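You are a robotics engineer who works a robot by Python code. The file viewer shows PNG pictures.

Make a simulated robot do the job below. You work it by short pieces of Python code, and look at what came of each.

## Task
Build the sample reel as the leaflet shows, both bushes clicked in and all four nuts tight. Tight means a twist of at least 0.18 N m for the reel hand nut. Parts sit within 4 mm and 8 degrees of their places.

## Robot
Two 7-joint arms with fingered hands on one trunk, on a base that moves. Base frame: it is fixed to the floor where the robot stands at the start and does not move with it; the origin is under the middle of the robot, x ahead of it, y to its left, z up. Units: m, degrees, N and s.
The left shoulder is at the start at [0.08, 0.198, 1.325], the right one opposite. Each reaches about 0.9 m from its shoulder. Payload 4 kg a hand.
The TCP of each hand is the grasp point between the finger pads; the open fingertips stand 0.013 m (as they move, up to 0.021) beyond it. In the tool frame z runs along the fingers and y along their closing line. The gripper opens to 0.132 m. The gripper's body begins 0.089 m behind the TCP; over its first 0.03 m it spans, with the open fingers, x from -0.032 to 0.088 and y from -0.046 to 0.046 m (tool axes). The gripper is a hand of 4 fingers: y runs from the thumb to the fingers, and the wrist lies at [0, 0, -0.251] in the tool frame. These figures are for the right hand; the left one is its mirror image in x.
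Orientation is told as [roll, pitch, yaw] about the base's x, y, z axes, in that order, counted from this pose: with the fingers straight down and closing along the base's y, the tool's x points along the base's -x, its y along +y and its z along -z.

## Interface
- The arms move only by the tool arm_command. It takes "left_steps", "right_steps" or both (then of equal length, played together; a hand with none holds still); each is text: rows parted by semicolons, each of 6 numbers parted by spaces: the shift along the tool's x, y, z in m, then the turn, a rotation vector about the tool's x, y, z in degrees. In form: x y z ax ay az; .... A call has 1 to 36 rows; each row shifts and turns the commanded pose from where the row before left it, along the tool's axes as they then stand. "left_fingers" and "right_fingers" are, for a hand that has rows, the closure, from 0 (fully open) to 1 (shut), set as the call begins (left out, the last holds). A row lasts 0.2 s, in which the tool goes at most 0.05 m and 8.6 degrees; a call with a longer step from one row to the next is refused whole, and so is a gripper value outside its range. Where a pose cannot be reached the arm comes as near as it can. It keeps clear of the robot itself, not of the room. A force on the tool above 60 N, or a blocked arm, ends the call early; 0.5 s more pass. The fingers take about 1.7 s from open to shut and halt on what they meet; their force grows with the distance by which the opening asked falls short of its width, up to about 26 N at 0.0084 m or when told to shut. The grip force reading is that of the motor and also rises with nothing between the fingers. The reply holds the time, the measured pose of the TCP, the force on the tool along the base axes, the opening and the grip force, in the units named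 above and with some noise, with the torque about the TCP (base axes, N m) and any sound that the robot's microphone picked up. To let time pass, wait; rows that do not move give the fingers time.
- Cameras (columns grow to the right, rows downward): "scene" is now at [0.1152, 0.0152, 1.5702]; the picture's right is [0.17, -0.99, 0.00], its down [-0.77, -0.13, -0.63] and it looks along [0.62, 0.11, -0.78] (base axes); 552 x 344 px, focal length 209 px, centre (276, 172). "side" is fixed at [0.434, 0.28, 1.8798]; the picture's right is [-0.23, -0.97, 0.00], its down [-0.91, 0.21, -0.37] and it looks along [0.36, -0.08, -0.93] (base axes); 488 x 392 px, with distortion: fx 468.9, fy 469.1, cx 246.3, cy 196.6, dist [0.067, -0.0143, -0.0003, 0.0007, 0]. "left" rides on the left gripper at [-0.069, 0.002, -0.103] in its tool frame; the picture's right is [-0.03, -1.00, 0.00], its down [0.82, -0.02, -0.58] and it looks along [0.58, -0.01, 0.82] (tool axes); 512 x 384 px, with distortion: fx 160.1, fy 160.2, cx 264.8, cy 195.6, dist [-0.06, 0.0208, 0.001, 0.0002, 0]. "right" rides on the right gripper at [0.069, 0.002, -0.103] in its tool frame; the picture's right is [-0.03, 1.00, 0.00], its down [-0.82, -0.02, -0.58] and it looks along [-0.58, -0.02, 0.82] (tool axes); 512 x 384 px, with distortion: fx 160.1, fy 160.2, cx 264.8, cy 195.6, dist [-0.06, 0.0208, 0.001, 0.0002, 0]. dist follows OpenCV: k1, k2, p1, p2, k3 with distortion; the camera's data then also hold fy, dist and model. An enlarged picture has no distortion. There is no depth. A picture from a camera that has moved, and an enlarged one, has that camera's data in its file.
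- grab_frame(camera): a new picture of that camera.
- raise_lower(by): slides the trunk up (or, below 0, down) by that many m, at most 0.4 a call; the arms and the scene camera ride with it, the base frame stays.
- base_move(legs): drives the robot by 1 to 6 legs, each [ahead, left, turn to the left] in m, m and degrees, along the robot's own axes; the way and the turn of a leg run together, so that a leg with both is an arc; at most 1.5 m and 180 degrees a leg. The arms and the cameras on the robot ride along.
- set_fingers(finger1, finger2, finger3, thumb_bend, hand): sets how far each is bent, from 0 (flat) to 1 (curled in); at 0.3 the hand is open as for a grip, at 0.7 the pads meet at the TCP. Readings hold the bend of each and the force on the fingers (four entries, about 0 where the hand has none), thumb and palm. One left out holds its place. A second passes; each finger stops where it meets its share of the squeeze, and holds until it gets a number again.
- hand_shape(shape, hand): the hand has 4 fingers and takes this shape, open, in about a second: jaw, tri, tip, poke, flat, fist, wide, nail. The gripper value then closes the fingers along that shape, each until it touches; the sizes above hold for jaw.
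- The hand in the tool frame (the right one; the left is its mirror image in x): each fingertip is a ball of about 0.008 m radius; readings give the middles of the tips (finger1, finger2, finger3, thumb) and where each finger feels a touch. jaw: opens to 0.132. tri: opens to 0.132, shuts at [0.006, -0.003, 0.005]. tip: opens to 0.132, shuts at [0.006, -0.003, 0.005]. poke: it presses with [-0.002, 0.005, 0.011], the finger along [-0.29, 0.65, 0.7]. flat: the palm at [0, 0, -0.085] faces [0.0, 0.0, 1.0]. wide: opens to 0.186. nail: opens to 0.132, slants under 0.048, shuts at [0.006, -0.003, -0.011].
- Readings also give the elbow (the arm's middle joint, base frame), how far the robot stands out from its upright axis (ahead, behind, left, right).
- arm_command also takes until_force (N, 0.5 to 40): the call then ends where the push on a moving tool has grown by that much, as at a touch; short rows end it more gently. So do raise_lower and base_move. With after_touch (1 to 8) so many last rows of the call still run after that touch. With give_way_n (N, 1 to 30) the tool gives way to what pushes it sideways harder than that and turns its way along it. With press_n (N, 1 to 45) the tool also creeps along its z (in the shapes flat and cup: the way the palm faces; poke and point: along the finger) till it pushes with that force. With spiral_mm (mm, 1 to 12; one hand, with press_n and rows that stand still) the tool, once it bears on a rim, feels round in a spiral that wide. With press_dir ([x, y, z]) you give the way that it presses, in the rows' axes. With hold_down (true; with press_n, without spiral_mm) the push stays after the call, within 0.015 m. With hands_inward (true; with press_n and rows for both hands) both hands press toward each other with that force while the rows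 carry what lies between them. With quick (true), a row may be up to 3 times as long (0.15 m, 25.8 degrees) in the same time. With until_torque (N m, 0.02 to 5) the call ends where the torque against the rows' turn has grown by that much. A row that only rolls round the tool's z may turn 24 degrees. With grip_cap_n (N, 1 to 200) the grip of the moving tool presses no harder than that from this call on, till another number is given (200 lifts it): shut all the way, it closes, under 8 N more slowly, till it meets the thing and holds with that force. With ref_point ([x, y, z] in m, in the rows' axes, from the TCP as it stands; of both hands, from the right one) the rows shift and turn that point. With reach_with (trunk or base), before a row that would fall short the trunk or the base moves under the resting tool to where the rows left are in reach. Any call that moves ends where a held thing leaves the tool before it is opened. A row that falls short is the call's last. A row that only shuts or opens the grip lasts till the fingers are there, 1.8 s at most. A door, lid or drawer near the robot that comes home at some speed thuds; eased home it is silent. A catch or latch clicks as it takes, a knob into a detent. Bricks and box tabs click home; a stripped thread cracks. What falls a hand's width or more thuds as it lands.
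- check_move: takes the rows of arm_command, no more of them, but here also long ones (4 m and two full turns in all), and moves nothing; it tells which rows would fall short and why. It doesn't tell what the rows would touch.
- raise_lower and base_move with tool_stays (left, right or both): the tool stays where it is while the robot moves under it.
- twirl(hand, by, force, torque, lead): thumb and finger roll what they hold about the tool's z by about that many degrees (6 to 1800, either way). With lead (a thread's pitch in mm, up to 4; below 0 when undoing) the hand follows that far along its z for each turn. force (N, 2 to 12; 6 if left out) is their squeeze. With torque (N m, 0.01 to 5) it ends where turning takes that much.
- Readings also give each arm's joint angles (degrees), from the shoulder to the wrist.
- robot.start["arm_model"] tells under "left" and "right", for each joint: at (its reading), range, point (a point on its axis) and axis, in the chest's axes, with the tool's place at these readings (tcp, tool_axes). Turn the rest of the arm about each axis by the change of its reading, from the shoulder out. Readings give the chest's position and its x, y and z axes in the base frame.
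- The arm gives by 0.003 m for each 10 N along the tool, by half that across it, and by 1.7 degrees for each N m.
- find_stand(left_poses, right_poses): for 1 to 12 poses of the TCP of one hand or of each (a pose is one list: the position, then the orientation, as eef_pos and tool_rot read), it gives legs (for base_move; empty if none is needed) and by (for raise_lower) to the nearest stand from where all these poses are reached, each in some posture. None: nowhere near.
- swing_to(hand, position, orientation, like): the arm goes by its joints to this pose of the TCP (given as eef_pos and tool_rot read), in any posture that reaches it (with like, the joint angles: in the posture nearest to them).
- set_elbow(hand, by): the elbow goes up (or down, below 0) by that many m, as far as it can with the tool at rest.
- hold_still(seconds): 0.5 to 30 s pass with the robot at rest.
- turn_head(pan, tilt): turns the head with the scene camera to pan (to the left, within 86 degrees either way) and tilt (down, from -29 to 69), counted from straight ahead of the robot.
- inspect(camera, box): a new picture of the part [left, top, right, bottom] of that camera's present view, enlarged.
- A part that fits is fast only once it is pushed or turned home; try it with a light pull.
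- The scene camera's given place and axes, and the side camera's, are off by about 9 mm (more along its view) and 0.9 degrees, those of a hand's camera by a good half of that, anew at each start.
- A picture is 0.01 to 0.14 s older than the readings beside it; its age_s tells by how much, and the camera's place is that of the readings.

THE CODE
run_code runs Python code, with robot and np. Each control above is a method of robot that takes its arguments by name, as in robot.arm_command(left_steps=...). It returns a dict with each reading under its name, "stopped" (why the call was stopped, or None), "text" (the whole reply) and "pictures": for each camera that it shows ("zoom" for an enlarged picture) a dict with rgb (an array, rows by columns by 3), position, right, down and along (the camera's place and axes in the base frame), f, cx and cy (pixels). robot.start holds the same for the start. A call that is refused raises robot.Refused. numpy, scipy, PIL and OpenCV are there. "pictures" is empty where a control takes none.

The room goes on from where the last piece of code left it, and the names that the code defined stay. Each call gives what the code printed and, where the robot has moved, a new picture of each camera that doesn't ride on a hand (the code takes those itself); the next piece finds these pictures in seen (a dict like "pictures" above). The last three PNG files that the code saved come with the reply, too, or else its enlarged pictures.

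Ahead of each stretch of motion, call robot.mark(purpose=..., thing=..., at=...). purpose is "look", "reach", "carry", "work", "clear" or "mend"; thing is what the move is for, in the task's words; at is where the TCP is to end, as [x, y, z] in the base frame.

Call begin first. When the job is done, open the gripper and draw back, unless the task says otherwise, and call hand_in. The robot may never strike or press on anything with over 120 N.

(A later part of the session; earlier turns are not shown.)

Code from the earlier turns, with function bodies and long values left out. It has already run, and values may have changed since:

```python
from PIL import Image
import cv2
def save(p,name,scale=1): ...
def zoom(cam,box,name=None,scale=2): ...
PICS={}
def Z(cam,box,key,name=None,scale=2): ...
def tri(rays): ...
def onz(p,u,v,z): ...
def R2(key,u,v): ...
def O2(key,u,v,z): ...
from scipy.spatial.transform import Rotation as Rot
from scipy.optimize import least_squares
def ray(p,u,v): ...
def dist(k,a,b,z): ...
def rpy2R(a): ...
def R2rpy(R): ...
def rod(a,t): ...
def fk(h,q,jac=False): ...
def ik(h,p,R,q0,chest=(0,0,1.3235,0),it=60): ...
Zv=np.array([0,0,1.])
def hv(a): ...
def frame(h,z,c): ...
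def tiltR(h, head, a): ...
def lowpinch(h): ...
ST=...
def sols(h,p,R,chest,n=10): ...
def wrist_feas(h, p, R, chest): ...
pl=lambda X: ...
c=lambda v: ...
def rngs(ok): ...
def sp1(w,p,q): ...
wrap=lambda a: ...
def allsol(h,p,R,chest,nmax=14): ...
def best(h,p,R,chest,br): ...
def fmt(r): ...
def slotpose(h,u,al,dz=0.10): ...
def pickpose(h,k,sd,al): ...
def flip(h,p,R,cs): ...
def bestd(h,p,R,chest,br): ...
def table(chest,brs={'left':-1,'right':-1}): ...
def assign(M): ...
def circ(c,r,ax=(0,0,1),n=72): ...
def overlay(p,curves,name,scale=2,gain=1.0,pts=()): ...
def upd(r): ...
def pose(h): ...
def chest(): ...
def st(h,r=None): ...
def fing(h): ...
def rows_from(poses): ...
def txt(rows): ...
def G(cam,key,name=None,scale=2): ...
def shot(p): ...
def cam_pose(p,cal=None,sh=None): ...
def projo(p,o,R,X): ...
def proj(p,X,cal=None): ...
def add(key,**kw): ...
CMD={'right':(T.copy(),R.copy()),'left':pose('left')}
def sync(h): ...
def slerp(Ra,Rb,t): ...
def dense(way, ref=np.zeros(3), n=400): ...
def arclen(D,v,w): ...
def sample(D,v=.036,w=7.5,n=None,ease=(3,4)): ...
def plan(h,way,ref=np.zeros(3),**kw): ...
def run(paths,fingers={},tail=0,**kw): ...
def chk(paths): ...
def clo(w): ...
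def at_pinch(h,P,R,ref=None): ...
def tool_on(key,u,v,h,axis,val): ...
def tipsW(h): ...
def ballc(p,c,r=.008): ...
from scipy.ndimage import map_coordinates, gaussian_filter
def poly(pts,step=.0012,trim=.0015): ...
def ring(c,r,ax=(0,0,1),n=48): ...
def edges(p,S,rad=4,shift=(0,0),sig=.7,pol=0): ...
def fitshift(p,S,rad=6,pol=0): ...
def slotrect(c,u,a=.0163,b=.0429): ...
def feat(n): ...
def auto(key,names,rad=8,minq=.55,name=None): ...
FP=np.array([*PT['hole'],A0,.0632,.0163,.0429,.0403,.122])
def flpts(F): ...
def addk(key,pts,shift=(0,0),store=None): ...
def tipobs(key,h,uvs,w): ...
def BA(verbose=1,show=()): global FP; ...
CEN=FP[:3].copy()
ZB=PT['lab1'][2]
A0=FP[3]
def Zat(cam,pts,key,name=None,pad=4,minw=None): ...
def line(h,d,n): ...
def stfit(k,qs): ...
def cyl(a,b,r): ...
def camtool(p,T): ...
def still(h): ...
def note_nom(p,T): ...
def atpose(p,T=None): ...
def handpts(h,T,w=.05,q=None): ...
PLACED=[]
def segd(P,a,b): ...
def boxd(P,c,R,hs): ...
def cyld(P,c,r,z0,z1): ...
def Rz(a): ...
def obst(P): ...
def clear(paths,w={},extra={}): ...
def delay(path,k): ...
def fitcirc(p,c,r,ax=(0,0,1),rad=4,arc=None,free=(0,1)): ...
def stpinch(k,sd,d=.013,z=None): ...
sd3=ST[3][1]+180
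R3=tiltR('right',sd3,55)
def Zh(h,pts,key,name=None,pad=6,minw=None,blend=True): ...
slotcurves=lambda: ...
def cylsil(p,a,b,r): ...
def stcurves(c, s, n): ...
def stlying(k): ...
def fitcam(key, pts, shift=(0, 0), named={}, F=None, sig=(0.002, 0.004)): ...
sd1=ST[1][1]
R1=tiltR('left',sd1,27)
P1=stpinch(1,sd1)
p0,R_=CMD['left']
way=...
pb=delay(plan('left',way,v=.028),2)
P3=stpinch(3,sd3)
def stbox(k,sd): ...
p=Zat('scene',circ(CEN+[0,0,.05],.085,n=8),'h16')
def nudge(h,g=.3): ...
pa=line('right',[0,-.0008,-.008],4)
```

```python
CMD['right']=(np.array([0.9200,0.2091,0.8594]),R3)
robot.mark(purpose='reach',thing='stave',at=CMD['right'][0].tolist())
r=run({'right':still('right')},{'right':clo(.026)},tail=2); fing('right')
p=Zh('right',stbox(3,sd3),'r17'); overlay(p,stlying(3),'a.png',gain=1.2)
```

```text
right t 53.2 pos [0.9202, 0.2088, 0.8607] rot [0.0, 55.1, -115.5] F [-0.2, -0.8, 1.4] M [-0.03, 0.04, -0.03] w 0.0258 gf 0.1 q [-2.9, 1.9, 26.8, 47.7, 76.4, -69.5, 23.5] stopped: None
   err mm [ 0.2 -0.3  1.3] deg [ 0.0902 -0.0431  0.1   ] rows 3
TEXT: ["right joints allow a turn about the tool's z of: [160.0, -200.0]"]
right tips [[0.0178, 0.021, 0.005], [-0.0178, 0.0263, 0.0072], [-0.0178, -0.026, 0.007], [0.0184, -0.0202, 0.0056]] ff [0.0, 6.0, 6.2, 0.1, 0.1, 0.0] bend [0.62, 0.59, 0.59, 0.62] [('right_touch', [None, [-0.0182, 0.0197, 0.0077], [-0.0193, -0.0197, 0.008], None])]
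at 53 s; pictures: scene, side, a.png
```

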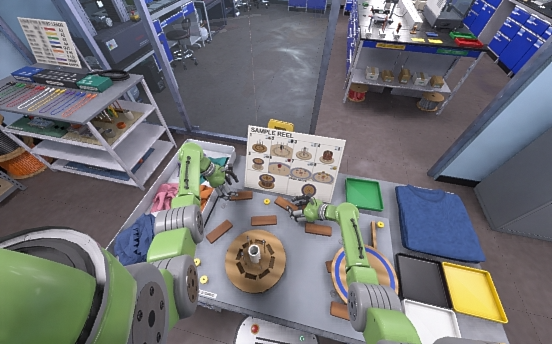

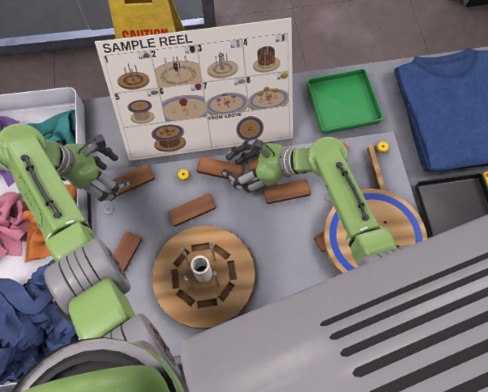

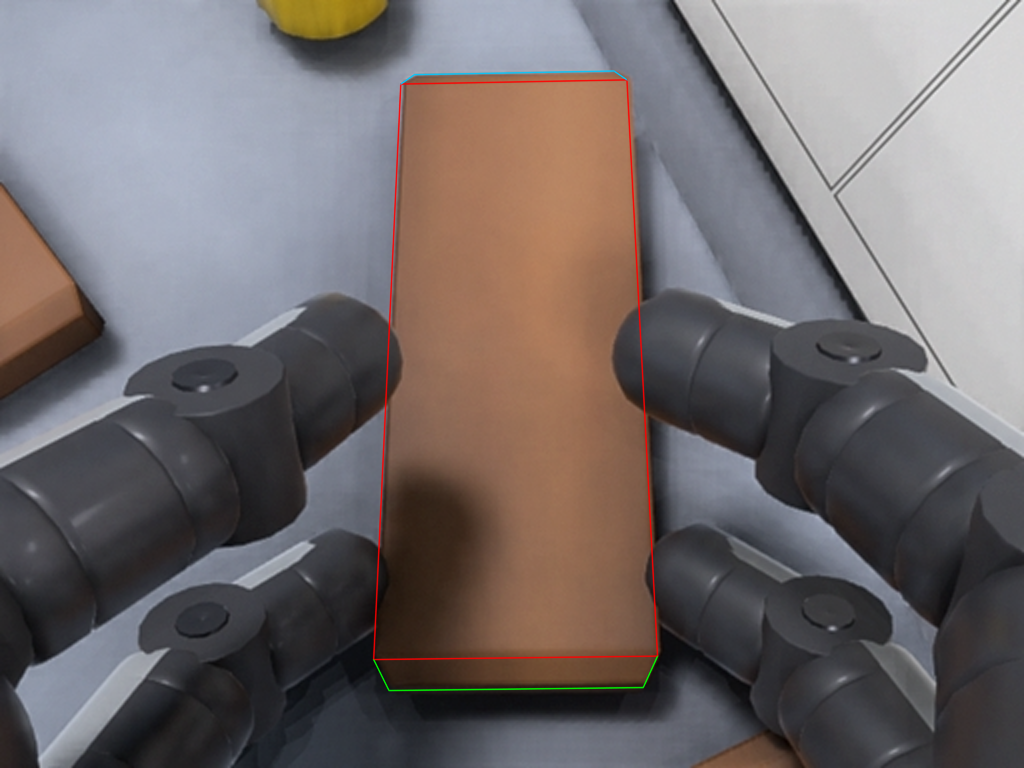

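```python
p0,R_=CMD['right']
T17=PICS['r17']['T']
SIN={'right':(T17[1].T@(np.r_[ST[3][0],ZB+.00525]-T17[0]),T17[1].T@hv(sd3),T17[1].T@Zv)}; print(SIN)
pa=plan('right',[(p0+[0,0,.03],R_),(p0+[-.012,0,.085],R_)],v=.02)
robot.mark(purpose='carry',thing='stave',at=pa[-1][0].tolist())
r=run({'right':pa}); fing('right')
p=atpose(Z('right',[180,95,340,225],'r18')); overlay(p,stcurves(*SIN['right']),'a.png',gain=1.2)
```

```text
{'right': (array([0.001 , 0.0003, 0.0416]), array([0.5733, 0.0015, 0.8194]), array([ 0.8194, -0.0004, -0.5733]))}
right t 55.3 pos [0.9085, 0.211, 0.9445] rot [0.2, 55.0, -115.3] F [0.9, -0.5, -1.1] M [-0.03, -0.02, 0.0] w 0.0268 gf 0.0 q [-3.0, -10.3, 41.1, 60.4, 74.0, -80.1, 40.8] stopped: None
   err mm [0.5 1.9 0.1] deg [-0.0493 -0.1036  0.1362] rows 8
TEXT: ["right joints allow a turn about the tool's z of: [140.0, -220.0]"]
right tips [[0.0178, 0.021, 0.005], [-0.0175, 0.0257, 0.0056], [-0.0181, -0.025, 0.0059], [0.0184, -0.0202, 0.0056]] ff [0.0, 14.4, 14.3, 0.1, 0.1, 0.0] bend [0.62, 0.6, 0.6, 0.62] [('right_touch', [None, [-0.0181, 0.02, 0.0054], [-0.0179, -0.0202, 0.0064], None])]
at 55 s; pictures: scene, side, a.png
```

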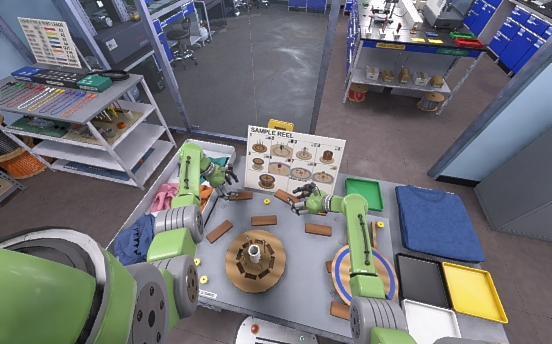

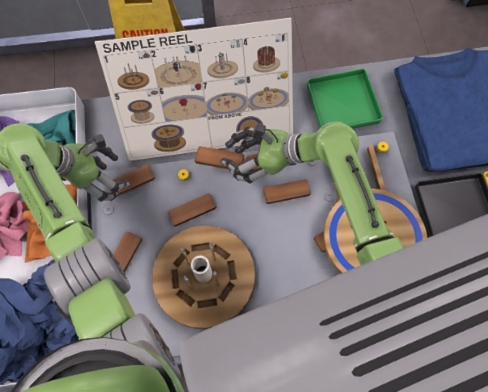

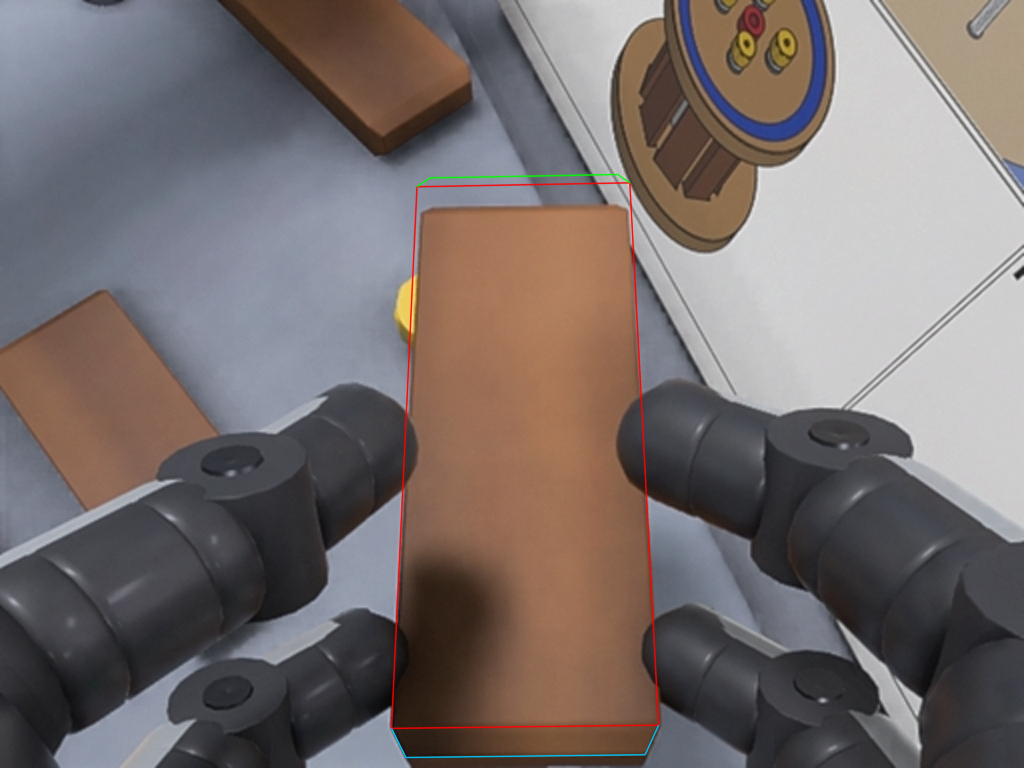

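```python
from scipy.spatial import ConvexHull
SD=dict(L=.055,l=.051,W=.0198,w=.0178,H=.00525,h=.00325)
def stverts(c,s,n):
    t=np.cross(n,s); d=SD
    return np.array([c+s*a*d['l']+t*b*d['W']+n*e*d['H'] for a in(1,-1) for b in(1,-1) for e in(1,-1)]+[c+s*a*d['L']+t*b*d['w']+n*e*d['h'] for a in(1,-1) for b in(1,-1) for e in(1,-1)])
def stpose(S,x):
    c,s,n=S; t=np.cross(n,s); piv=c-s*.042+n*.004
    R=Rot.from_rotvec(x[3]*t+x[4]*n+x[5]*s).as_matrix()
    return (piv+R@(c-piv)+x[0]*s+x[1]*t+x[2]*n,R@s,R@n)
def sil(p,S):
    V=stverts(*S); uv=proj(p,V); hull=ConvexHull(uv).vertices; out=[]
    for i,j in zip(hull,np.roll(hull,-1)):
        L=np.linalg.norm(uv[j]-uv[i])
        if L<4: continue
        for t in np.linspace(1.5/L,1-1.5/L,max(2,int(L/(2 if np.linalg.norm(V[i]-V[j])<.05 else 4)))): out.append((i,j,t))
    return np.array(out)
def brown(p,uv):
    c=np.stack([map_coordinates(p['rgb'][...,k].astype(float),[uv[:,1],uv[:,0]],order=1,mode='nearest') for k in range(3)],1)+3
    return (c[:,0]/c[:,2]>1.3)&(c[:,0]/c[:,1]>1.22)
def fitst(views,S,sig=(.002,.002,.0007,.15,.02,.01),rads=(10,5,3,2.5),show=()):
    # views: pictures whose pose is in the frame of S
    x=np.zeros(6)
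    for rad in rads:
        data=[]
        for p in views:
            Sx=stpose(S,x); E=sil(p,Sx); V=stverts(*Sx); i=E[:,0].astype(int); j=E[:,1].astype(int); t=E[:,2:3]
            P=V[i]*(1-t)+V[j]*t; Tn=V[j]-V[i]; Tn/=np.linalg.norm(Tn,axis=1)[:,None]
            e,n,ok,gm=edges(p,np.stack([P,Tn],1),rad)
            out=np.sign(((proj(p,P)-proj(p,Sx[0]))*n).sum(1))[:,None]*n
            ok&=brown(p,e-2.5*out)&~brown(p,e+2.5*out)
            data.append((p,i[ok],j[ok],t[ok],e[ok],n[ok]))
        def f(x):
            V=stverts(*stpose(S,x)); return np.concatenate([((proj(p,V[i]*(1-t)+V[j]*t)-e)*n).sum(1) for p,i,j,t,e,n in data]+[2*x/np.array(sig)])
        s=least_squares(f,x,loss='soft_l1',f_scale=.6 if rad<6 else 2,x_scale=np.array([1e-3]*3+[1e-2]*3)); x=s.x
    Sx=stpose(S,x); print('fit shift s,t,n mm',x[:3]*1e3,'pitch,yaw,roll deg',np.degrees(x[3:]),'pts',[len(d[1]) for d in data],'rms',round(float(np.sqrt(np.mean(s.fun[:-6]**2))),2))
    for (p,i,j,t,e,n),nm in zip(data,show):
        V=stverts(*Sx); hull=ConvexHull(proj(p,V)).vertices; overlay(p,[V[np.r_[hull,hull[0]]]],nm,gain=1.2)
        im=np.array(Image.open(nm))
        for a in e*2: cv2.circle(im,(int(round(a[0])),int(round(a[1]))),1,(0,255,0),-1)
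        Image.fromarray(im).save(nm)
    return Sx
S0=stpose(SIN['right'],np.array([0,0,0,np.radians(4),0,0]))
SIN['right']=fitst([p],S0,show=['a.png']); print(SIN['right'],'alpha',np.degrees(np.arcsin(SIN['right'][1][2])))
```

```text
fit shift s,t,n mm [-0.3616 -0.1798  1.2887] pitch,yaw,roll deg [0.8184 0.1111 0.1435] pts [165] rms 0.43
(array([-0.0012,  0.0004,  0.0422]), array([ 0.5024, -0.0004,  0.8646]), array([ 0.8646,  0.0022, -0.5024])) alpha 59.84091453673317
at 55 s; pictures: a.png
```

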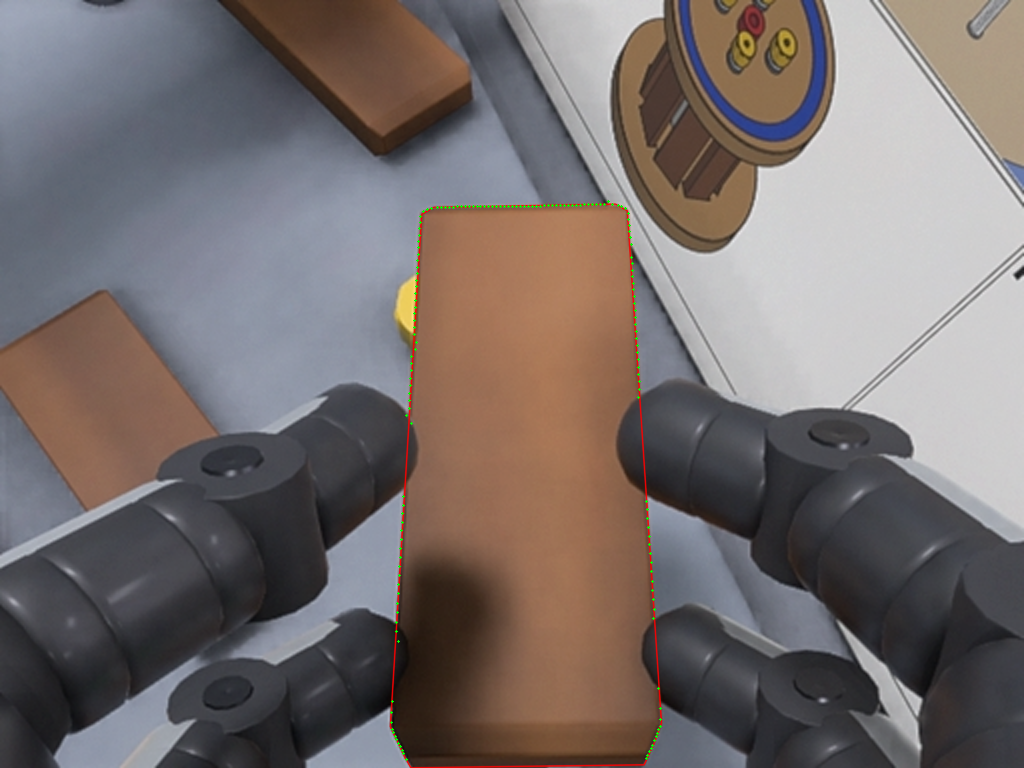

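```python
SLOTD=.008
def slotT(h,u,gap,dr=0,dt=0,cs=1,S=None):
    c,s,n=S or SIN[h]; U=hv(u); R=np.array([-Zv,U,np.cross(U,-Zv)]).T@np.array([s,n,np.cross(n,s)])
    return (CEN+(FP[4]+dr)*U+dt*hv(u+90)+[0,0,.055+gap]-R@c,R)
def param(h,R,hd_near):
    y=R[:,1]; best_=None
    hd_=np.degrees(np.arctan2(y[1],y[0]))+(90 if h=='right' else -90); hd_=hd_near+wrap(hd_-hd_near)
    return hd_,np.degrees(np.arctan2(R[:,2]@hv(hd_),-R[2,2]))
def bez(P,t):
    P=[np.array(p,float) for p in P]
    while len(P)>1: P=[a*(1-t)+b*t for a,b in zip(P[:-1],P[1:])]
    return P[0]
def ss(t,a,b): t=np.clip((t-a)/(b-a),0,1); return t*t*(3-2*t)*.6+.4*t
def flow(h,T1,ctrl,turn,rot=(.1,.85),tl=None,T0=None,ref=None,n=300):
    # Bezier path of the pinch point through control points; heading and tilt change together on the way
    T0=T0 or CMD[h]; ref=lowpinch(h) if ref is None else ref
    h0,a0=param(h,T0[1],0); h1,a1=param(h,T1[1],h0+turn); tl=tl or rot
    E0=tiltR(h,h0,a0).T@T0[1]; E1=tiltR(h,h1,a1).T@T1[1]; P=[T0[0]+T0[1]@ref]+list(ctrl)+[T1[0]+T1[1]@ref]; D=[]
    for t in np.linspace(0,1,n):
        u_=ss(t,*rot); v_=ss(t,*tl); R=tiltR(h,h0+(h1-h0)*u_,a0+(a1-a0)*v_)@slerp(E0,E1,u_); D.append((bez(P,t)-R@ref,R))
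    return D
def stsph(h):
    c,s,n=SIN[h]; t=np.cross(n,s); return np.array([[*(c+s*a+t*b),.0065] for a in(-.05,0,.025,.05) for b in(-.014,0,.014)])
def pin(h,T): return T[0]+T[1]@lowpinch(h)
u=A0; T1=slotT('right',u,.012); P1_=pin('right',T1); P0_=pin('right',CMD['right'])
D=flow('right',T1,[P0_+[0,0,.05],P1_+.06*hv(u)+[0,-.02,.05],P1_+.004*hv(u)+[0,0,.035]],-68,rot=(0,.85))
pa=sample(D,v=.03,w=7.5,ease=(3,5))
print(param('right',T1[1],0)); clear({'right':pa},{'right':.035},{'right':stsph('right')}); chk({'right':pa})
```

```text
(np.float64(-3.7708252697199782), np.float64(-30.159078328154028))
right wrist range [  38. -155. -167.] [ 85. -79. 169.] end [ -34.   39.   10.   42.   85. -154. -163.]
clear mm {('r', 'board'): (27, 20, 48), ('r', 'rods'): (27, 20, 21), ('r', 'base'): (11, 20, 48)} rows 20
check: right hand would fall short: row 17 (row 17: joint 4, 7 at its end (1 is at the shoulder); short by 0.006 m and 3.0 degrees; another posture of the arm reaches the last pose; with reach_with the robot looks for a place from which the rows are in reach)
right fingertips at the last pose, as now bent (base frame): [[0.781, 0.301, 0.938], [0.749, 0.299, 0.955], [0.752, 0.349, 0.955], [0.784, 0.343, 0.938]]
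at 55 s; pictures: scene, side
```

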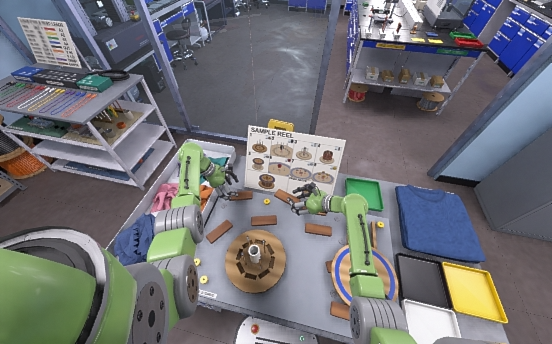

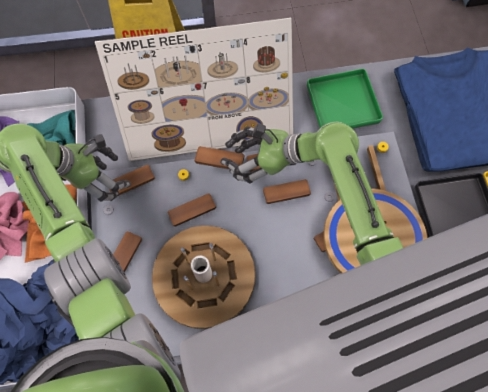

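```python
for u_ in (A0,A0-45):
  for gap in (.012,-.008):
    T=slotT('right',u_,gap); print(u_,gap,[np.round(q).astype(int).tolist() for q in allsol('right',*T,chest(),6) if q[5]<0])
for al in (50,55,60,65):
    T=slotpose('left',A0,al,.112); print('left',al,[np.round(q).astype(int).tolist() for q in allsol('left',*T,chest(),5) if q[5]<0])
for al in (55,60,65):
    T=slotpose('left',A0+45,al,.112); print('left41',al,[np.round(q).astype(int).tolist() for q in allsol('left',*T,chest(),5) if q[5]<0])
```

```text
-3.8985319668004137 0.012 [[-34, 38, 35, 5, 64, -128, 173], [-34, 34, 37, 10, 67, -133, 177], [-34, 36, 30, 18, 71, -138, -178], [-34, 34, 25, 27, 76, -144, -173], [-34, 38, 14, 38, 81, -150, -167], [-34, 44, -2, 52, 89, -158, -159]]
-3.8985319668004137 -0.008 [[-34, 40, 30, 5, 61, -124, 169], [-34, 39, 28, 11, 64, -128, 173], [-34, 36, 28, 17, 67, -133, 177], [-34, 36, 25, 22, 69, -136, 180], [-34, 39, 13, 34, 73, -141, -176], [-34, 45, -4, 47, 79, -147, -170]]
-48.89853196680041 0.012 [[-23, -14, 90, 6, 66, -113, -163], [-23, -14, 79, 23, 70, -121, -155], [-23, -12, 70, 35, 75, -128, -149], [-23, -8, 54, 53, 81, -137, -140], [-23, -1, 38, 66, 88, -144, -132], [-23, 18, -4, 95, 100, -157, -118]]
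-48.89853196680041 -0.008 [[-23, -12, 86, 5, 64, -110, -166], [-23, -14, 78, 22, 68, -117, -159], [-23, -12, 68, 34, 72, -123, -153], [-23, -6, 50, 52, 78, -132, -145], [-23, -1, 37, 65, 84, -139, -138], [-23, 20, -8, 95, 93, -150, -126]]
left 50 [[-10, 15, 58, 6, 85, -171, 178]]
left 55 [[-10, 9, 67, 5, 71, -156, 164]]
left 60 [[-10, 0, 76, 8, 66, -151, 160], [-10, 0, 66, 24, 90, -176, -176]]
left 65 [[-10, -8, 85, 8, 59, -143, 153], [-10, -8, 74, 24, 72, -158, 166]]
left41 55 [[11, -12, 88, 5, 76, -145, -180], [11, -12, 78, 22, 89, -159, -165]]
left41 60 [[10, -18, 92, 10, 71, -141, 179], [10, -18, 82, 26, 83, -154, -169]]
left41 65 [[8, -24, 91, 22, 69, -141, -180], [8, -22, 79, 38, 80, -154, -167]]
at 55 s; pictures: none, as the robot has not moved
```

```python
u=A0+225; T1=slotT('right',u,.012); P1_=pin('right',T1); P0_=pin('right',CMD['right'])
D=flow('right',T1,[P0_+[-.02,-.02,.07],np.array([.72,.10,1.0]),P1_+.07*hv(u+10)+[0,0,.03],P1_+.004*hv(u)+[0,0,.03]],157,rot=(0.02,.85),tl=(0,.6))
pa=sample(D,v=.035,w=8,ease=(3,5))
clear({'right':pa},{'right':.035},{'right':stsph('right')}); chk({'right':pa})
```

```text
right wrist range [   6. -148.  -44.] [ 75. -79.  64.] end [-62. -56.  56. 100.  14. -86. -44.]
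clear mm {('r', 'board'): (27, 28, 48), ('r', 'rods'): (13, 28, 40), ('r', 'base'): (11, 28, 48)} rows 28
check: every row is in reach
right fingertips at the last pose, as now bent (base frame): [[0.596, 0.278, 0.937], [0.617, 0.302, 0.955], [0.65, 0.265, 0.955], [0.623, 0.247, 0.937]]
at 55 s; pictures: scene, side
```

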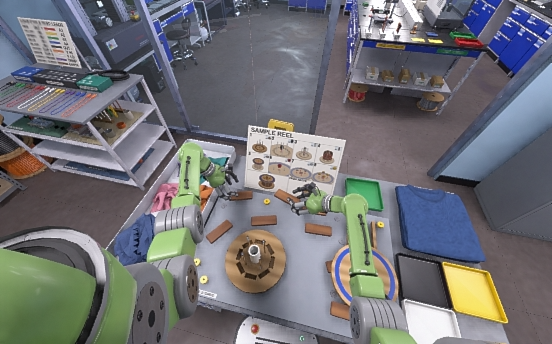

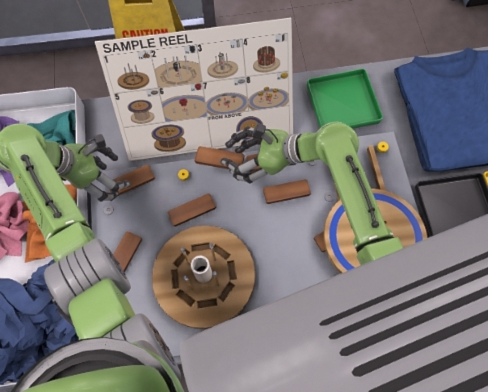

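```python
robot.mark(purpose='carry',thing='stave',at=pa[-1][0].tolist())
r=run({'right':pa}); fing('right'); nudge('right')
def slotview(h,u,key):
    c=CEN+FP[4]*hv(u); pts=[c+a*hv(u+90)+[0,0,z]+b*hv(u) for a in(-.05,.05) for z,b in((0,.015),(0,-.03),(.125,0))]
    p=Zh(h,pts,key); return p
p=slotview('right',u,'r19'); tp=atpose(p); SIN['right']=fitst([tp],SIN['right'],show=['a.png'])
def stW(h,T=None):
    T=T or CMD[h]; c,s,n=SIN[h]; return (T[0]+T[1]@c,T[1]@s,T[1]@n)
def hullc(p,S): V=stverts(*S); hl=ConvexHull(proj(p,V)).vertices; return V[np.r_[hl,hl[0]]]
overlay(p,slotcurves()+[hullc(p,stW('right',p['T']))],'b.png',gain=1.3)
q=Zat('left',circ(CEN+[0,0,.06],.09,n=8),'l19'); overlay(q,slotcurves()+[hullc(q,stW('right'))],'c.png',gain=1.3)
```

```text
right t 61.4 pos [0.6196, 0.2727, 0.951] rot [0.2, -30.2, 41.3] F [0.1, -0.1, -1.5] M [0.01, -0.01, -0.02] w 0.0267 gf 0.1 q [-61.9, -41.0, 34.1, 113.0, 17.5, -92.7, -42.2] stopped: None
   err mm [ 0.6027  1.4911 -0.0572] deg [0.138  0.0666 0.1714] rows 28
TEXT: ["right joints allow a turn about the tool's z of: [210.0, -130.0]"]
right tips [[0.0178, 0.021, 0.005], [-0.0175, 0.0257, 0.0056], [-0.0189, -0.0239, 0.0068], [0.0184, -0.0202, 0.0056]] ff [0.1, 22.0, 22.0, 0.0, 0.1, 0.0] bend [0.62, 0.6, 0.6, 0.62] [('right_touch', [None, [-0.0188, 0.02, 0.0062], [-0.0177, -0.0202, 0.0061], None])]
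fit shift s,t,n mm [ 0.1291 -0.1552 -0.5063] pitch,yaw,roll deg [-1.6692 -0.1397  0.0413] pts [116] rms 0.37
Traceback (most recent call last):
  File "code70", line 12, in <module>
    q=Zat('left',circ(CEN+[0,0,.06],.09,n=8),'l19'); overlay(q,slotcurves()+[hullc(q,stW('right'))],'c.png',gain=1.3)
  File "code42", line 3, in Zat
    def Zat(cam,pts,key,name=None,pad=4,minw=None): return _Zat(cam,pts,key,pad,name,minw)
                                                           ~~~~^^^^^^^^^^^^^^^^^^^^^^^^^^^
  File "code37", line 61, in Zat
    return Z(cam,box,key,name)
  File "code6", line 5, in Z
    p=robot.inspect(camera=cam,box=box)['pictures']['zoom']
      ~~~~~~~~~~~~~^^^^^^^^^^^^^^^^^^^^
Refused: 592 is not a number from 0 to 512
at 61 s; pictures: scene, side, a.png, b.png
```

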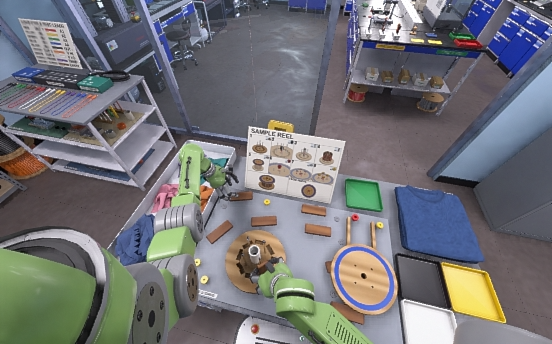

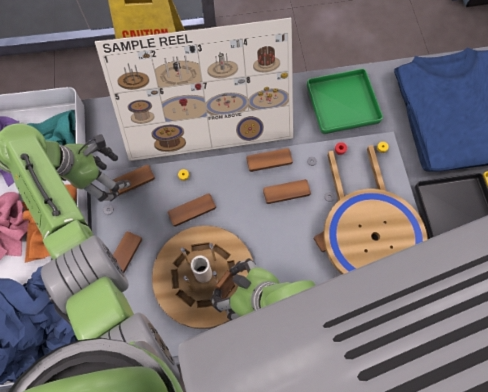

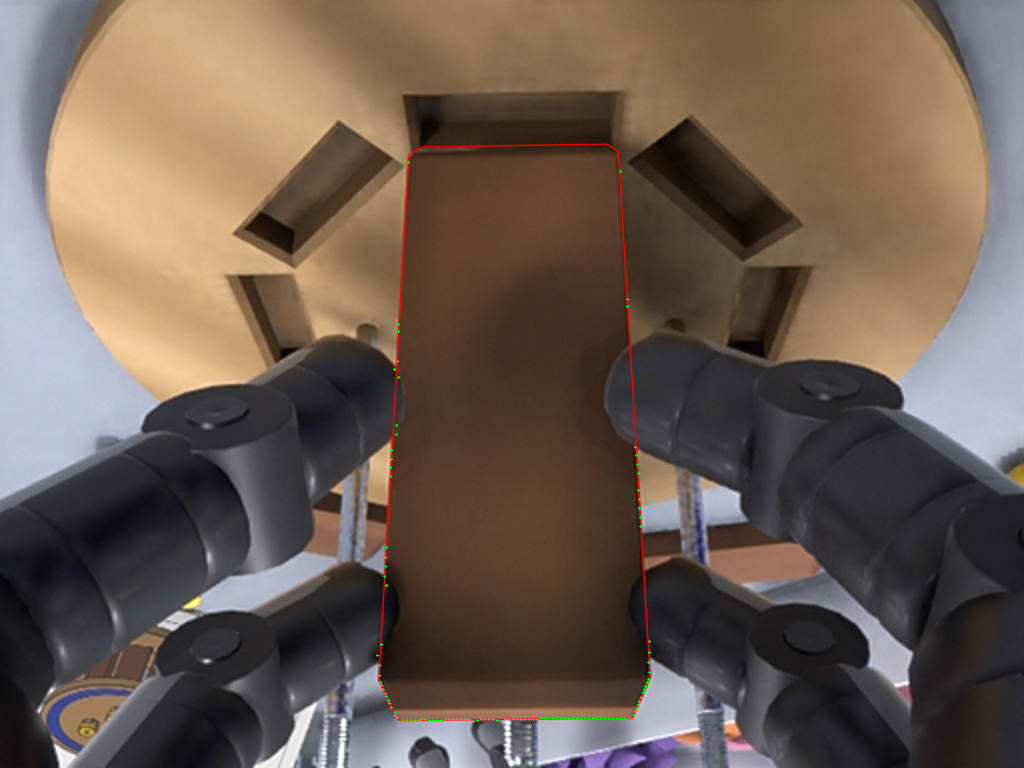

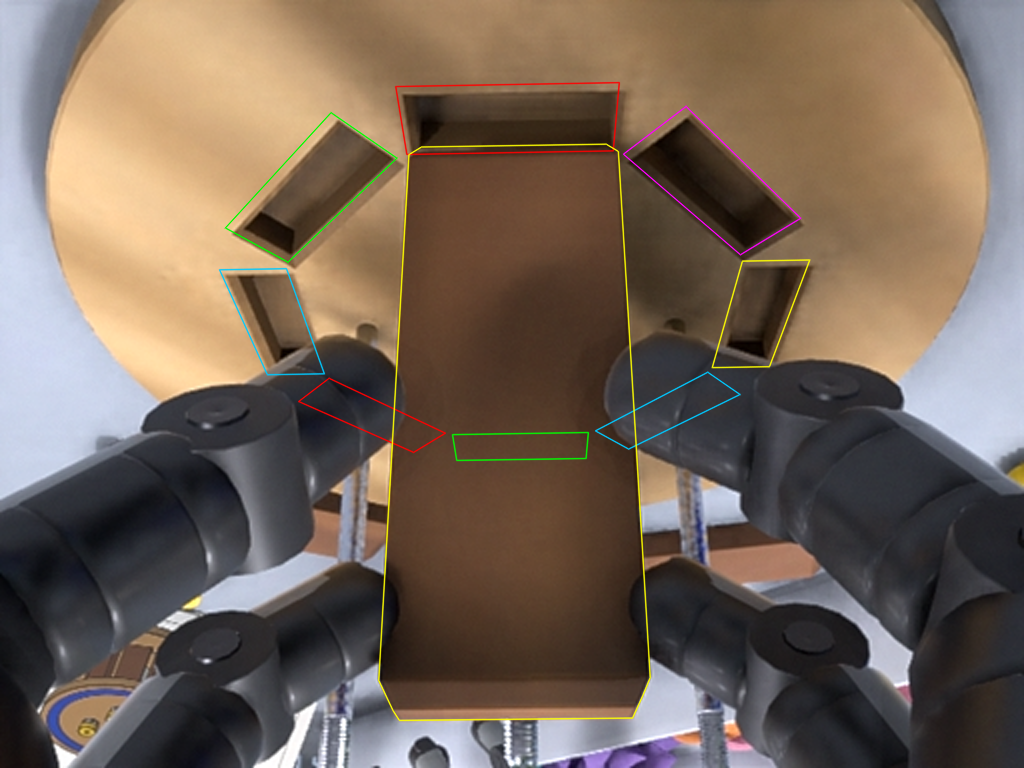

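```python
def fitst(views,S,sig=(.002,.002,.0007,.15,.02,.01),rads=(10,5,3,2.5),show=()):
    x=np.zeros(6)
    for rad in rads:
        data=[]
        for p in views:
            Sx=stpose(S,x); E=sil(p,Sx); V=stverts(*Sx); i=E[:,0].astype(int); j=E[:,1].astype(int); t=E[:,2:3]
            P=V[i]*(1-t)+V[j]*t; Tn=V[j]-V[i]; Tn/=np.linalg.norm(Tn,axis=1)[:,None]
            e,n,ok,gm=edges(p,np.stack([P,Tn],1),rad)
            out=np.sign(((proj(p,P)-proj(p,Sx[0]))*n).sum(1))[:,None]*n
            rg=lambda uv:np.divide(*[map_coordinates(p['rgb'][...,k].astype(float),[uv[:,1],uv[:,0]],order=1,mode='nearest')+3 for k in (0,1)])
            ok&=brown(p,e-2.5*out)&(rg(e-2.5*out)>rg(e+2.5*out)+.04)
            data.append((p,i[ok],j[ok],t[ok],e[ok],n[ok]))
        def f(x):
            V=stverts(*stpose(S,x)); return np.concatenate([((proj(p,V[i]*(1-t)+V[j]*t)-e)*n).sum(1) for p,i,j,t,e,n in data]+[2*x/np.array(sig)])
        s=least_squares(f,x,loss='soft_l1',f_scale=.6 if rad<6 else 2,x_scale=np.array([1e-3]*3+[1e-2]*3)); x=s.x
    Sx=stpose(S,x); print('fit shift s,t,n mm',x[:3]*1e3,'pitch,yaw,roll deg',np.degrees(x[3:]),'pts',[len(d[1]) for d in data],'rms',round(float(np.sqrt(np.mean(s.fun[:-6]**2))),2))
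    for (p,i,j,t,e,n),nm in zip(data,show):
        overlay(p,[hullc(p,Sx)],nm,gain=1.5); im=np.array(Image.open(nm))
        for a in e*2: cv2.circle(im,(int(round(a[0])),int(round(a[1]))),1,(0,255,0),-1)
        Image.fromarray(im).save(nm)
    return Sx
q=fitcam('r19',[(403,94),(625,91),(338,121),(404,165),(295,267),(232,234),(691,114),(629,161),(746,261),(804,224),(225,274),(293,274),(746,266),(812,266)],(5,6))
p2=Z('right',[228,105,300,160],'r19b'); 
SIN['right']=fitst([atpose(p2),tp],SIN['right'],rads=(5,3,2.5),show=['a.png'])
def report(h,u,T):
    c,s,n=stW(h,T); U=hv(u);Tt=hv(u+90); b=c+s*.055-CEN-FP[4]*U
    print('foot r,t,z mm',np.array([b@U,b@Tt,b[2]])*1e3,'lean out,side, twist deg',np.degrees([-s@U,-s@Tt,n@Tt]))
report('right',u,q['T'])
ps=Zat('side',circ(CEN+[0,0,.05],.07,n=8),'s19'); overlay(ps,slotcurves()+[hullc(ps,stW('right',q['T']))],'b.png',gain=1.3)
ph=Zat('scene',circ(CEN+[0,0,.05],.07,n=8),'h19'); overlay(ph,slotcurves()+[hullc(ph,stW('right',q['T']))],'c.png',gain=1.3)
```

```text
r19 [('k50', 3), ('k51', 3), ('k61', 3), ('k62', 2), ('k63', 2), ('k60', 2), ('k40', 2), ('k43', 1), ('k42', 1), ('k41', 1), ('k71', 1), ('k72', 2), ('k33', 1), ('k30', 2)]
  tool shift [-0.3334 -1.9485 -0.4265]
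  cam shift mm [-0.3148 -1.9412 -0.3869] deg [-0.0395 -0.0062  0.0198] rms px 0.623550179180846
fit shift s,t,n mm [-0.0457 -0.0447  0.4606] pitch,yaw,roll deg [ 0.7768  0.2036 -0.1667] pts [198, 208] rms 0.64
foot r,t,z mm [ 1.9859  0.4866 11.8169] lean out,side, twist deg [-0.8717 -0.0139  0.2538]
at 61 s; pictures: a.png, b.png, c.png
```

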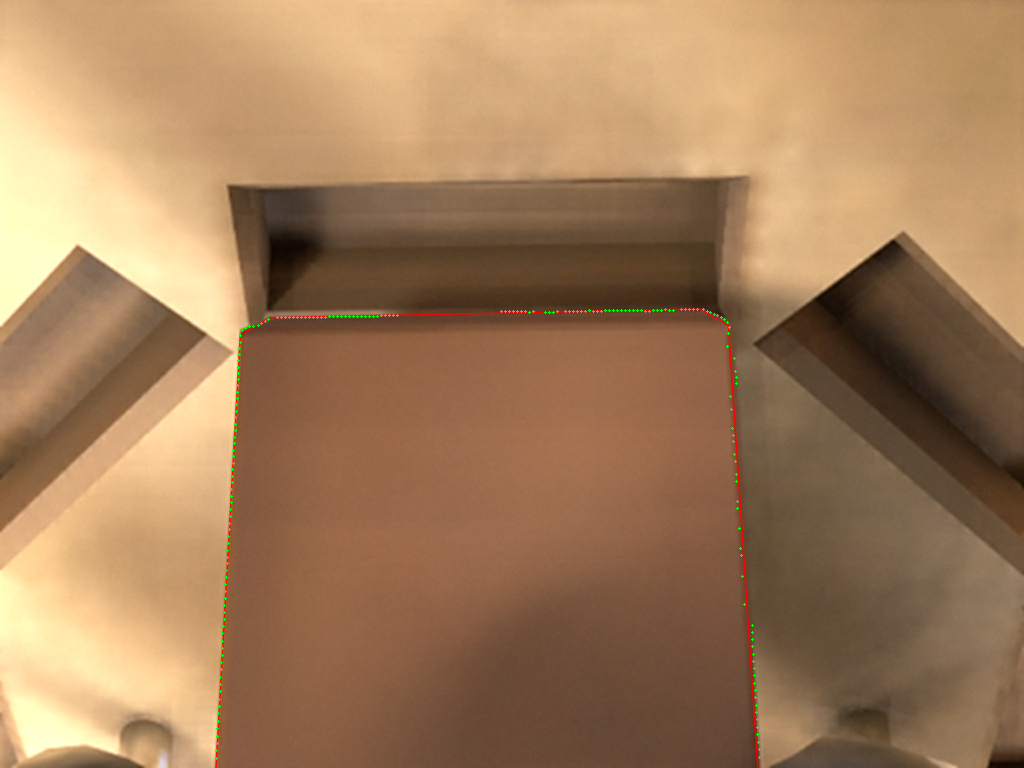

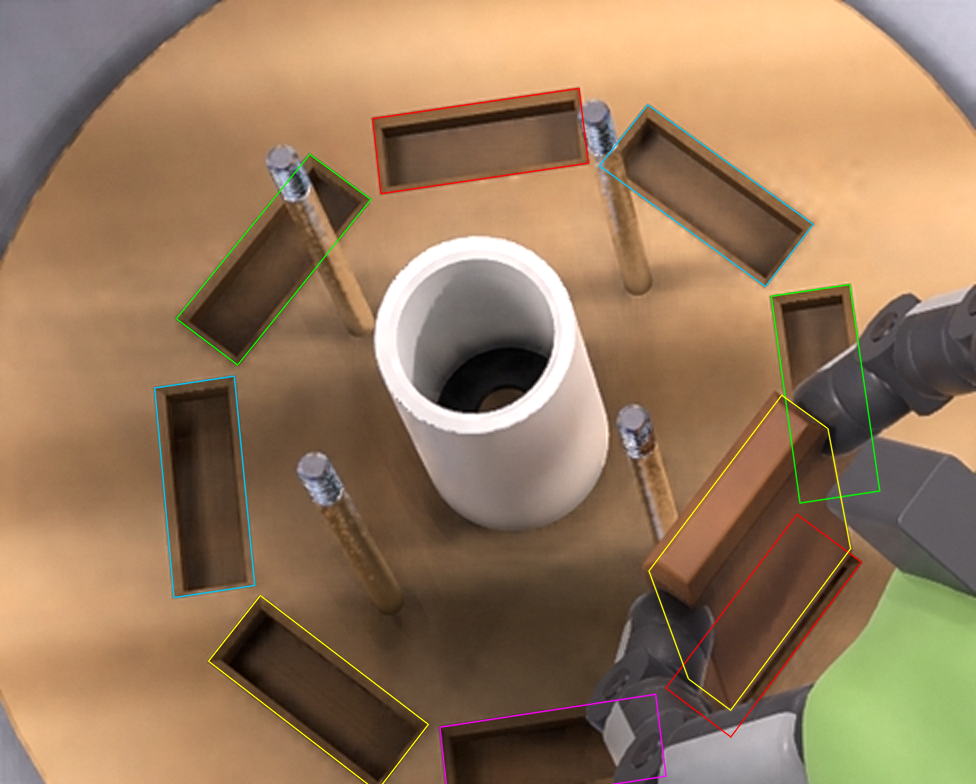

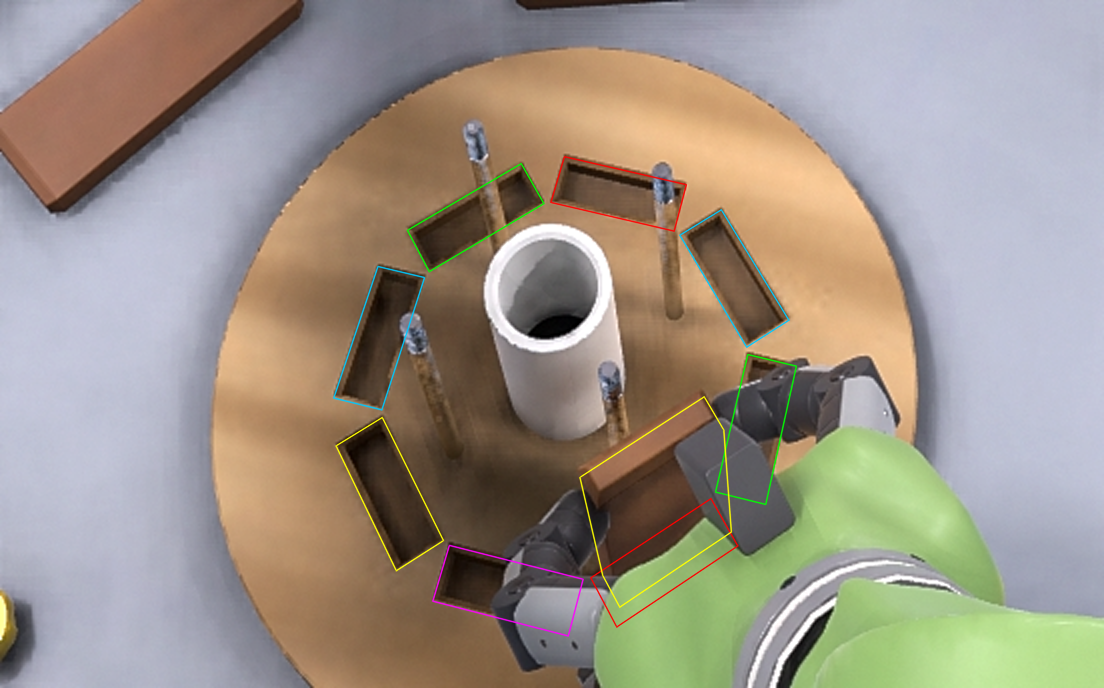

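```python
c,s,n=SIN['right']; SD.update(H=.0057,h=.0037); SIN['right']=(c-n*.00045,s,n)
CMD['right']=q['T']
def insert(h,u,depth=.013,dr=0):
    T2=slotT(h,u,.003,dr); T3=slotT(h,u,-depth,dr); T0=CMD[h]
    pa=[T0]+[(T0[0]+(T2[0]-T0[0])*np.array([a,a,b]),slerp(T0[1],T2[1],a)) for a,b in((.45,.25),(.9,.62),(1,1))]
    n=int(np.ceil((depth+.003)/.0035)); pa+=[(T2[0]+(T3[0]-T2[0])*k/n,T2[1]) for k in range(1,n+1)]
    robot.mark(purpose='carry',thing='stave',at=pa[-1][0].tolist())
    z0=pose(h)[0]-CMD[h][0]
    r=run({h:pa},until_force=2.5); fing(h)
    if r['stopped']: CMD[h]=(np.r_[T3[0][:2],pose(h)[0][2]-z0[2]],T3[1])
    report(h,u,CMD[h]); return r
r=insert('right',u)
p=slotview('right',u,'r20'); overlay(p,slotcurves()+[hullc(p,stW('right',p['T']))],'a.png',gain=1.3)
ps=Zat('side',circ(CEN+[0,0,.05],.07,n=8),'s20')
def stIdeal(u,d=None): return (CEN+FP[4]*hv(u)+[0,0,.055-(SLOTD if d is None else d)],-Zv,hv(u))
overlay(ps,[hullc(ps,stIdeal(u))],'b.png',gain=1.3)
```

```text
right t 63.8 pos [0.6201, 0.273, 0.9285] rot [0.1, -31.1, 41.3] F [-0.5, 0.4, 1.2] M [0.0, -0.01, 0.01] w 0.0267 gf 0.1 q [-62.4, -40.5, 31.1, 111.1, 13.9, -86.2, -43.5] stopped: stopped in row 8 (right hand): the force on the tool changed by as much as was asked; the commanded pose now lies on the row's line, as far along as the tool got
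   err mm [1.3053 2.1706 2.658 ] deg [ 0.0318 -0.0368  0.249 ] rows 8
TEXT: ["right joints allow a turn about the tool's z of: [210.0, -130.0]", "stopped in row 8 (right hand): the force on the tool changed by as much as was asked; the commanded pose now lies on the row's line, as far along as the tool got"]
right tips [[0.0178, 0.021, 0.005], [-0.0175, 0.0257, 0.0056], [-0.0189, -0.0239, 0.0068], [0.0184, -0.0202, 0.0056]] ff [0.1, 22.8, 22.5, 0.1, 0.0, 0.0] bend [0.62, 0.6, 0.6, 0.62] [('right_touch', [None, [-0.018, 0.0203, 0.0059], [-0.0182, -0.0208, 0.0059], None])]
foot r,t,z mm [ -0.      -0.     -10.3554] lean out,side, twist deg [ 0.  0. -0.]
at 64 s; pictures: scene, side, a.png, b.png
```

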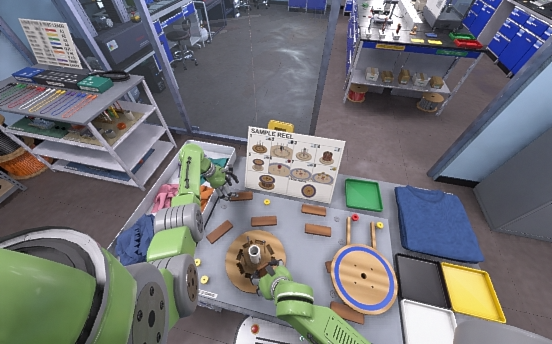

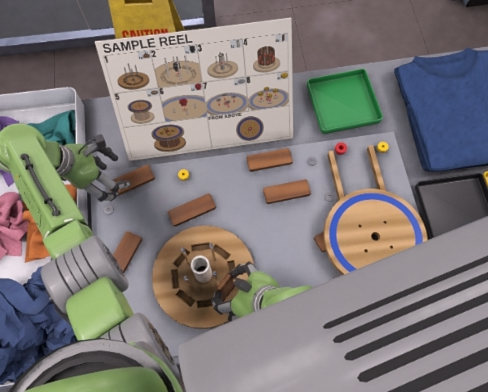

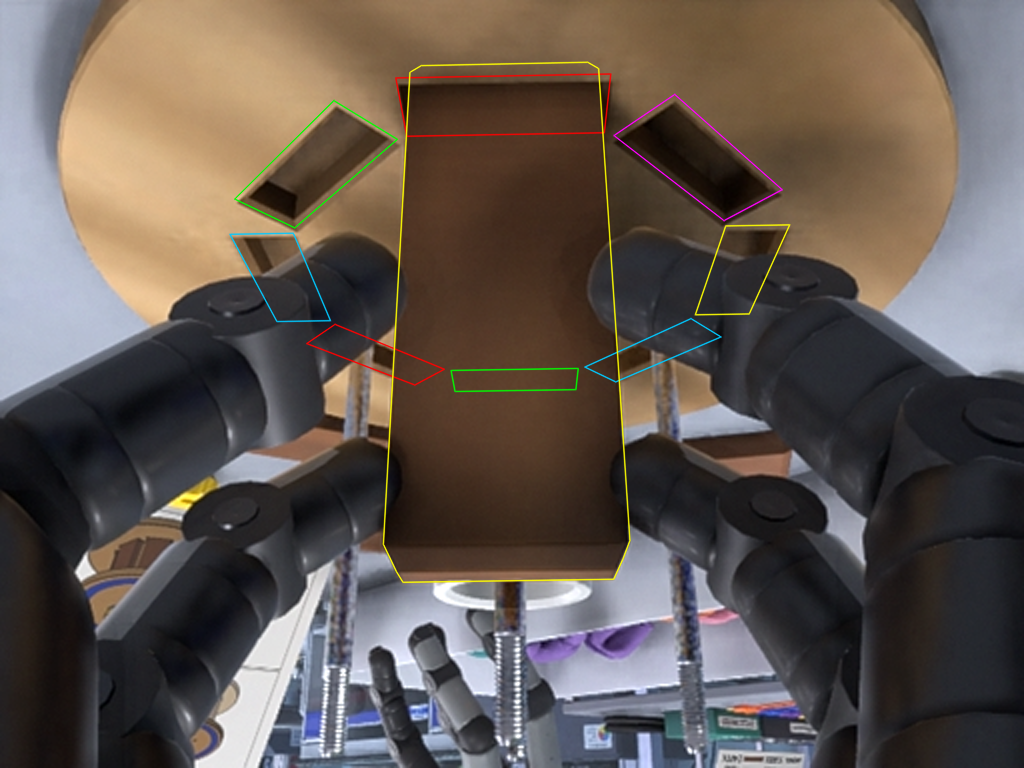

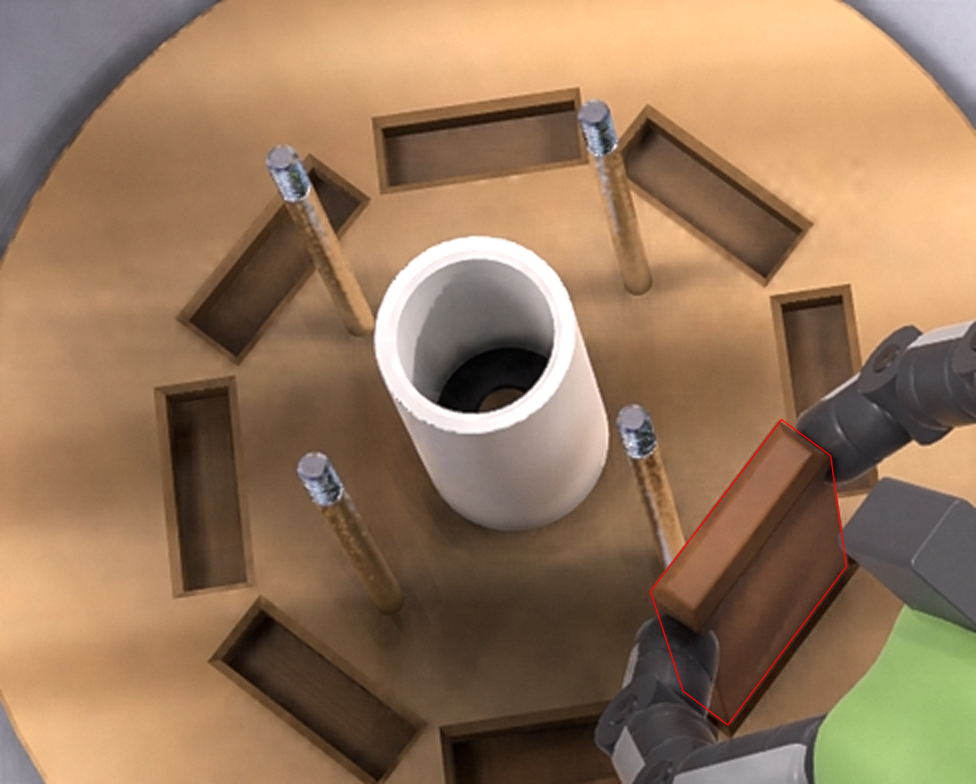

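```python
SLOTD=.0103; PLACED.append(u)
def stpinch(k,sd,d=.013,z=None): return np.r_[ST[k][0],ZB+.0102 if z is None else z]-(.055-d)*hv(sd)
def leave(h,u,T1,ctrl,turn,rot=(.12,.92),tl=None,dt=0,wait=3,**kw):
    P0=pin(h,CMD[h]); e=hv(u)*.8+Zv*.6
    head=[CMD[h]]*(wait+1)+[(CMD[h][0]+e*d+dt*hv(u+90),CMD[h][1]) for d in (.003,.010,.021)]
    P0=pin(h,head[-1]); D=flow(h,T1,[P0+e*.05]+ctrl,turn,rot=rot,tl=tl,T0=head[-1])
    return head+sample(D,**{**dict(v=.04,w=8.2,ease=(1.5,4)),**kw})[1:]
sd4=ST[4][1]+180; R4=tiltR('right',sd4,35); P4=stpinch(4,sd4)
pa=leave('right',u,at_pinch('right',P4+[0,0,.04],R4),[np.array([.70,.10,1.02]),P4+[-.04,0,.13]],-132)
clear({'right':pa},{'right':.043}); chk({'right':pa})
```

```text
right wrist range [  14. -149.  -44.] [ 71. -87.  31.] end [  7.  20.  42.  16.  66. -99.  18.]
clear mm {('r', 'board'): (41, 29, 14), ('r', 'rods'): (28, 0, 14), ('r', 'leaf'): (40, 29, 15), ('r', 'staves'): (0, 0, 14)} rows 29
check: every row is in reach
right fingertips at the last pose, as now bent (base frame): [[0.954, 0.104, 0.903], [0.958, 0.075, 0.882], [0.909, 0.076, 0.881], [0.912, 0.105, 0.903]]
at 64 s; pictures: scene, side
```

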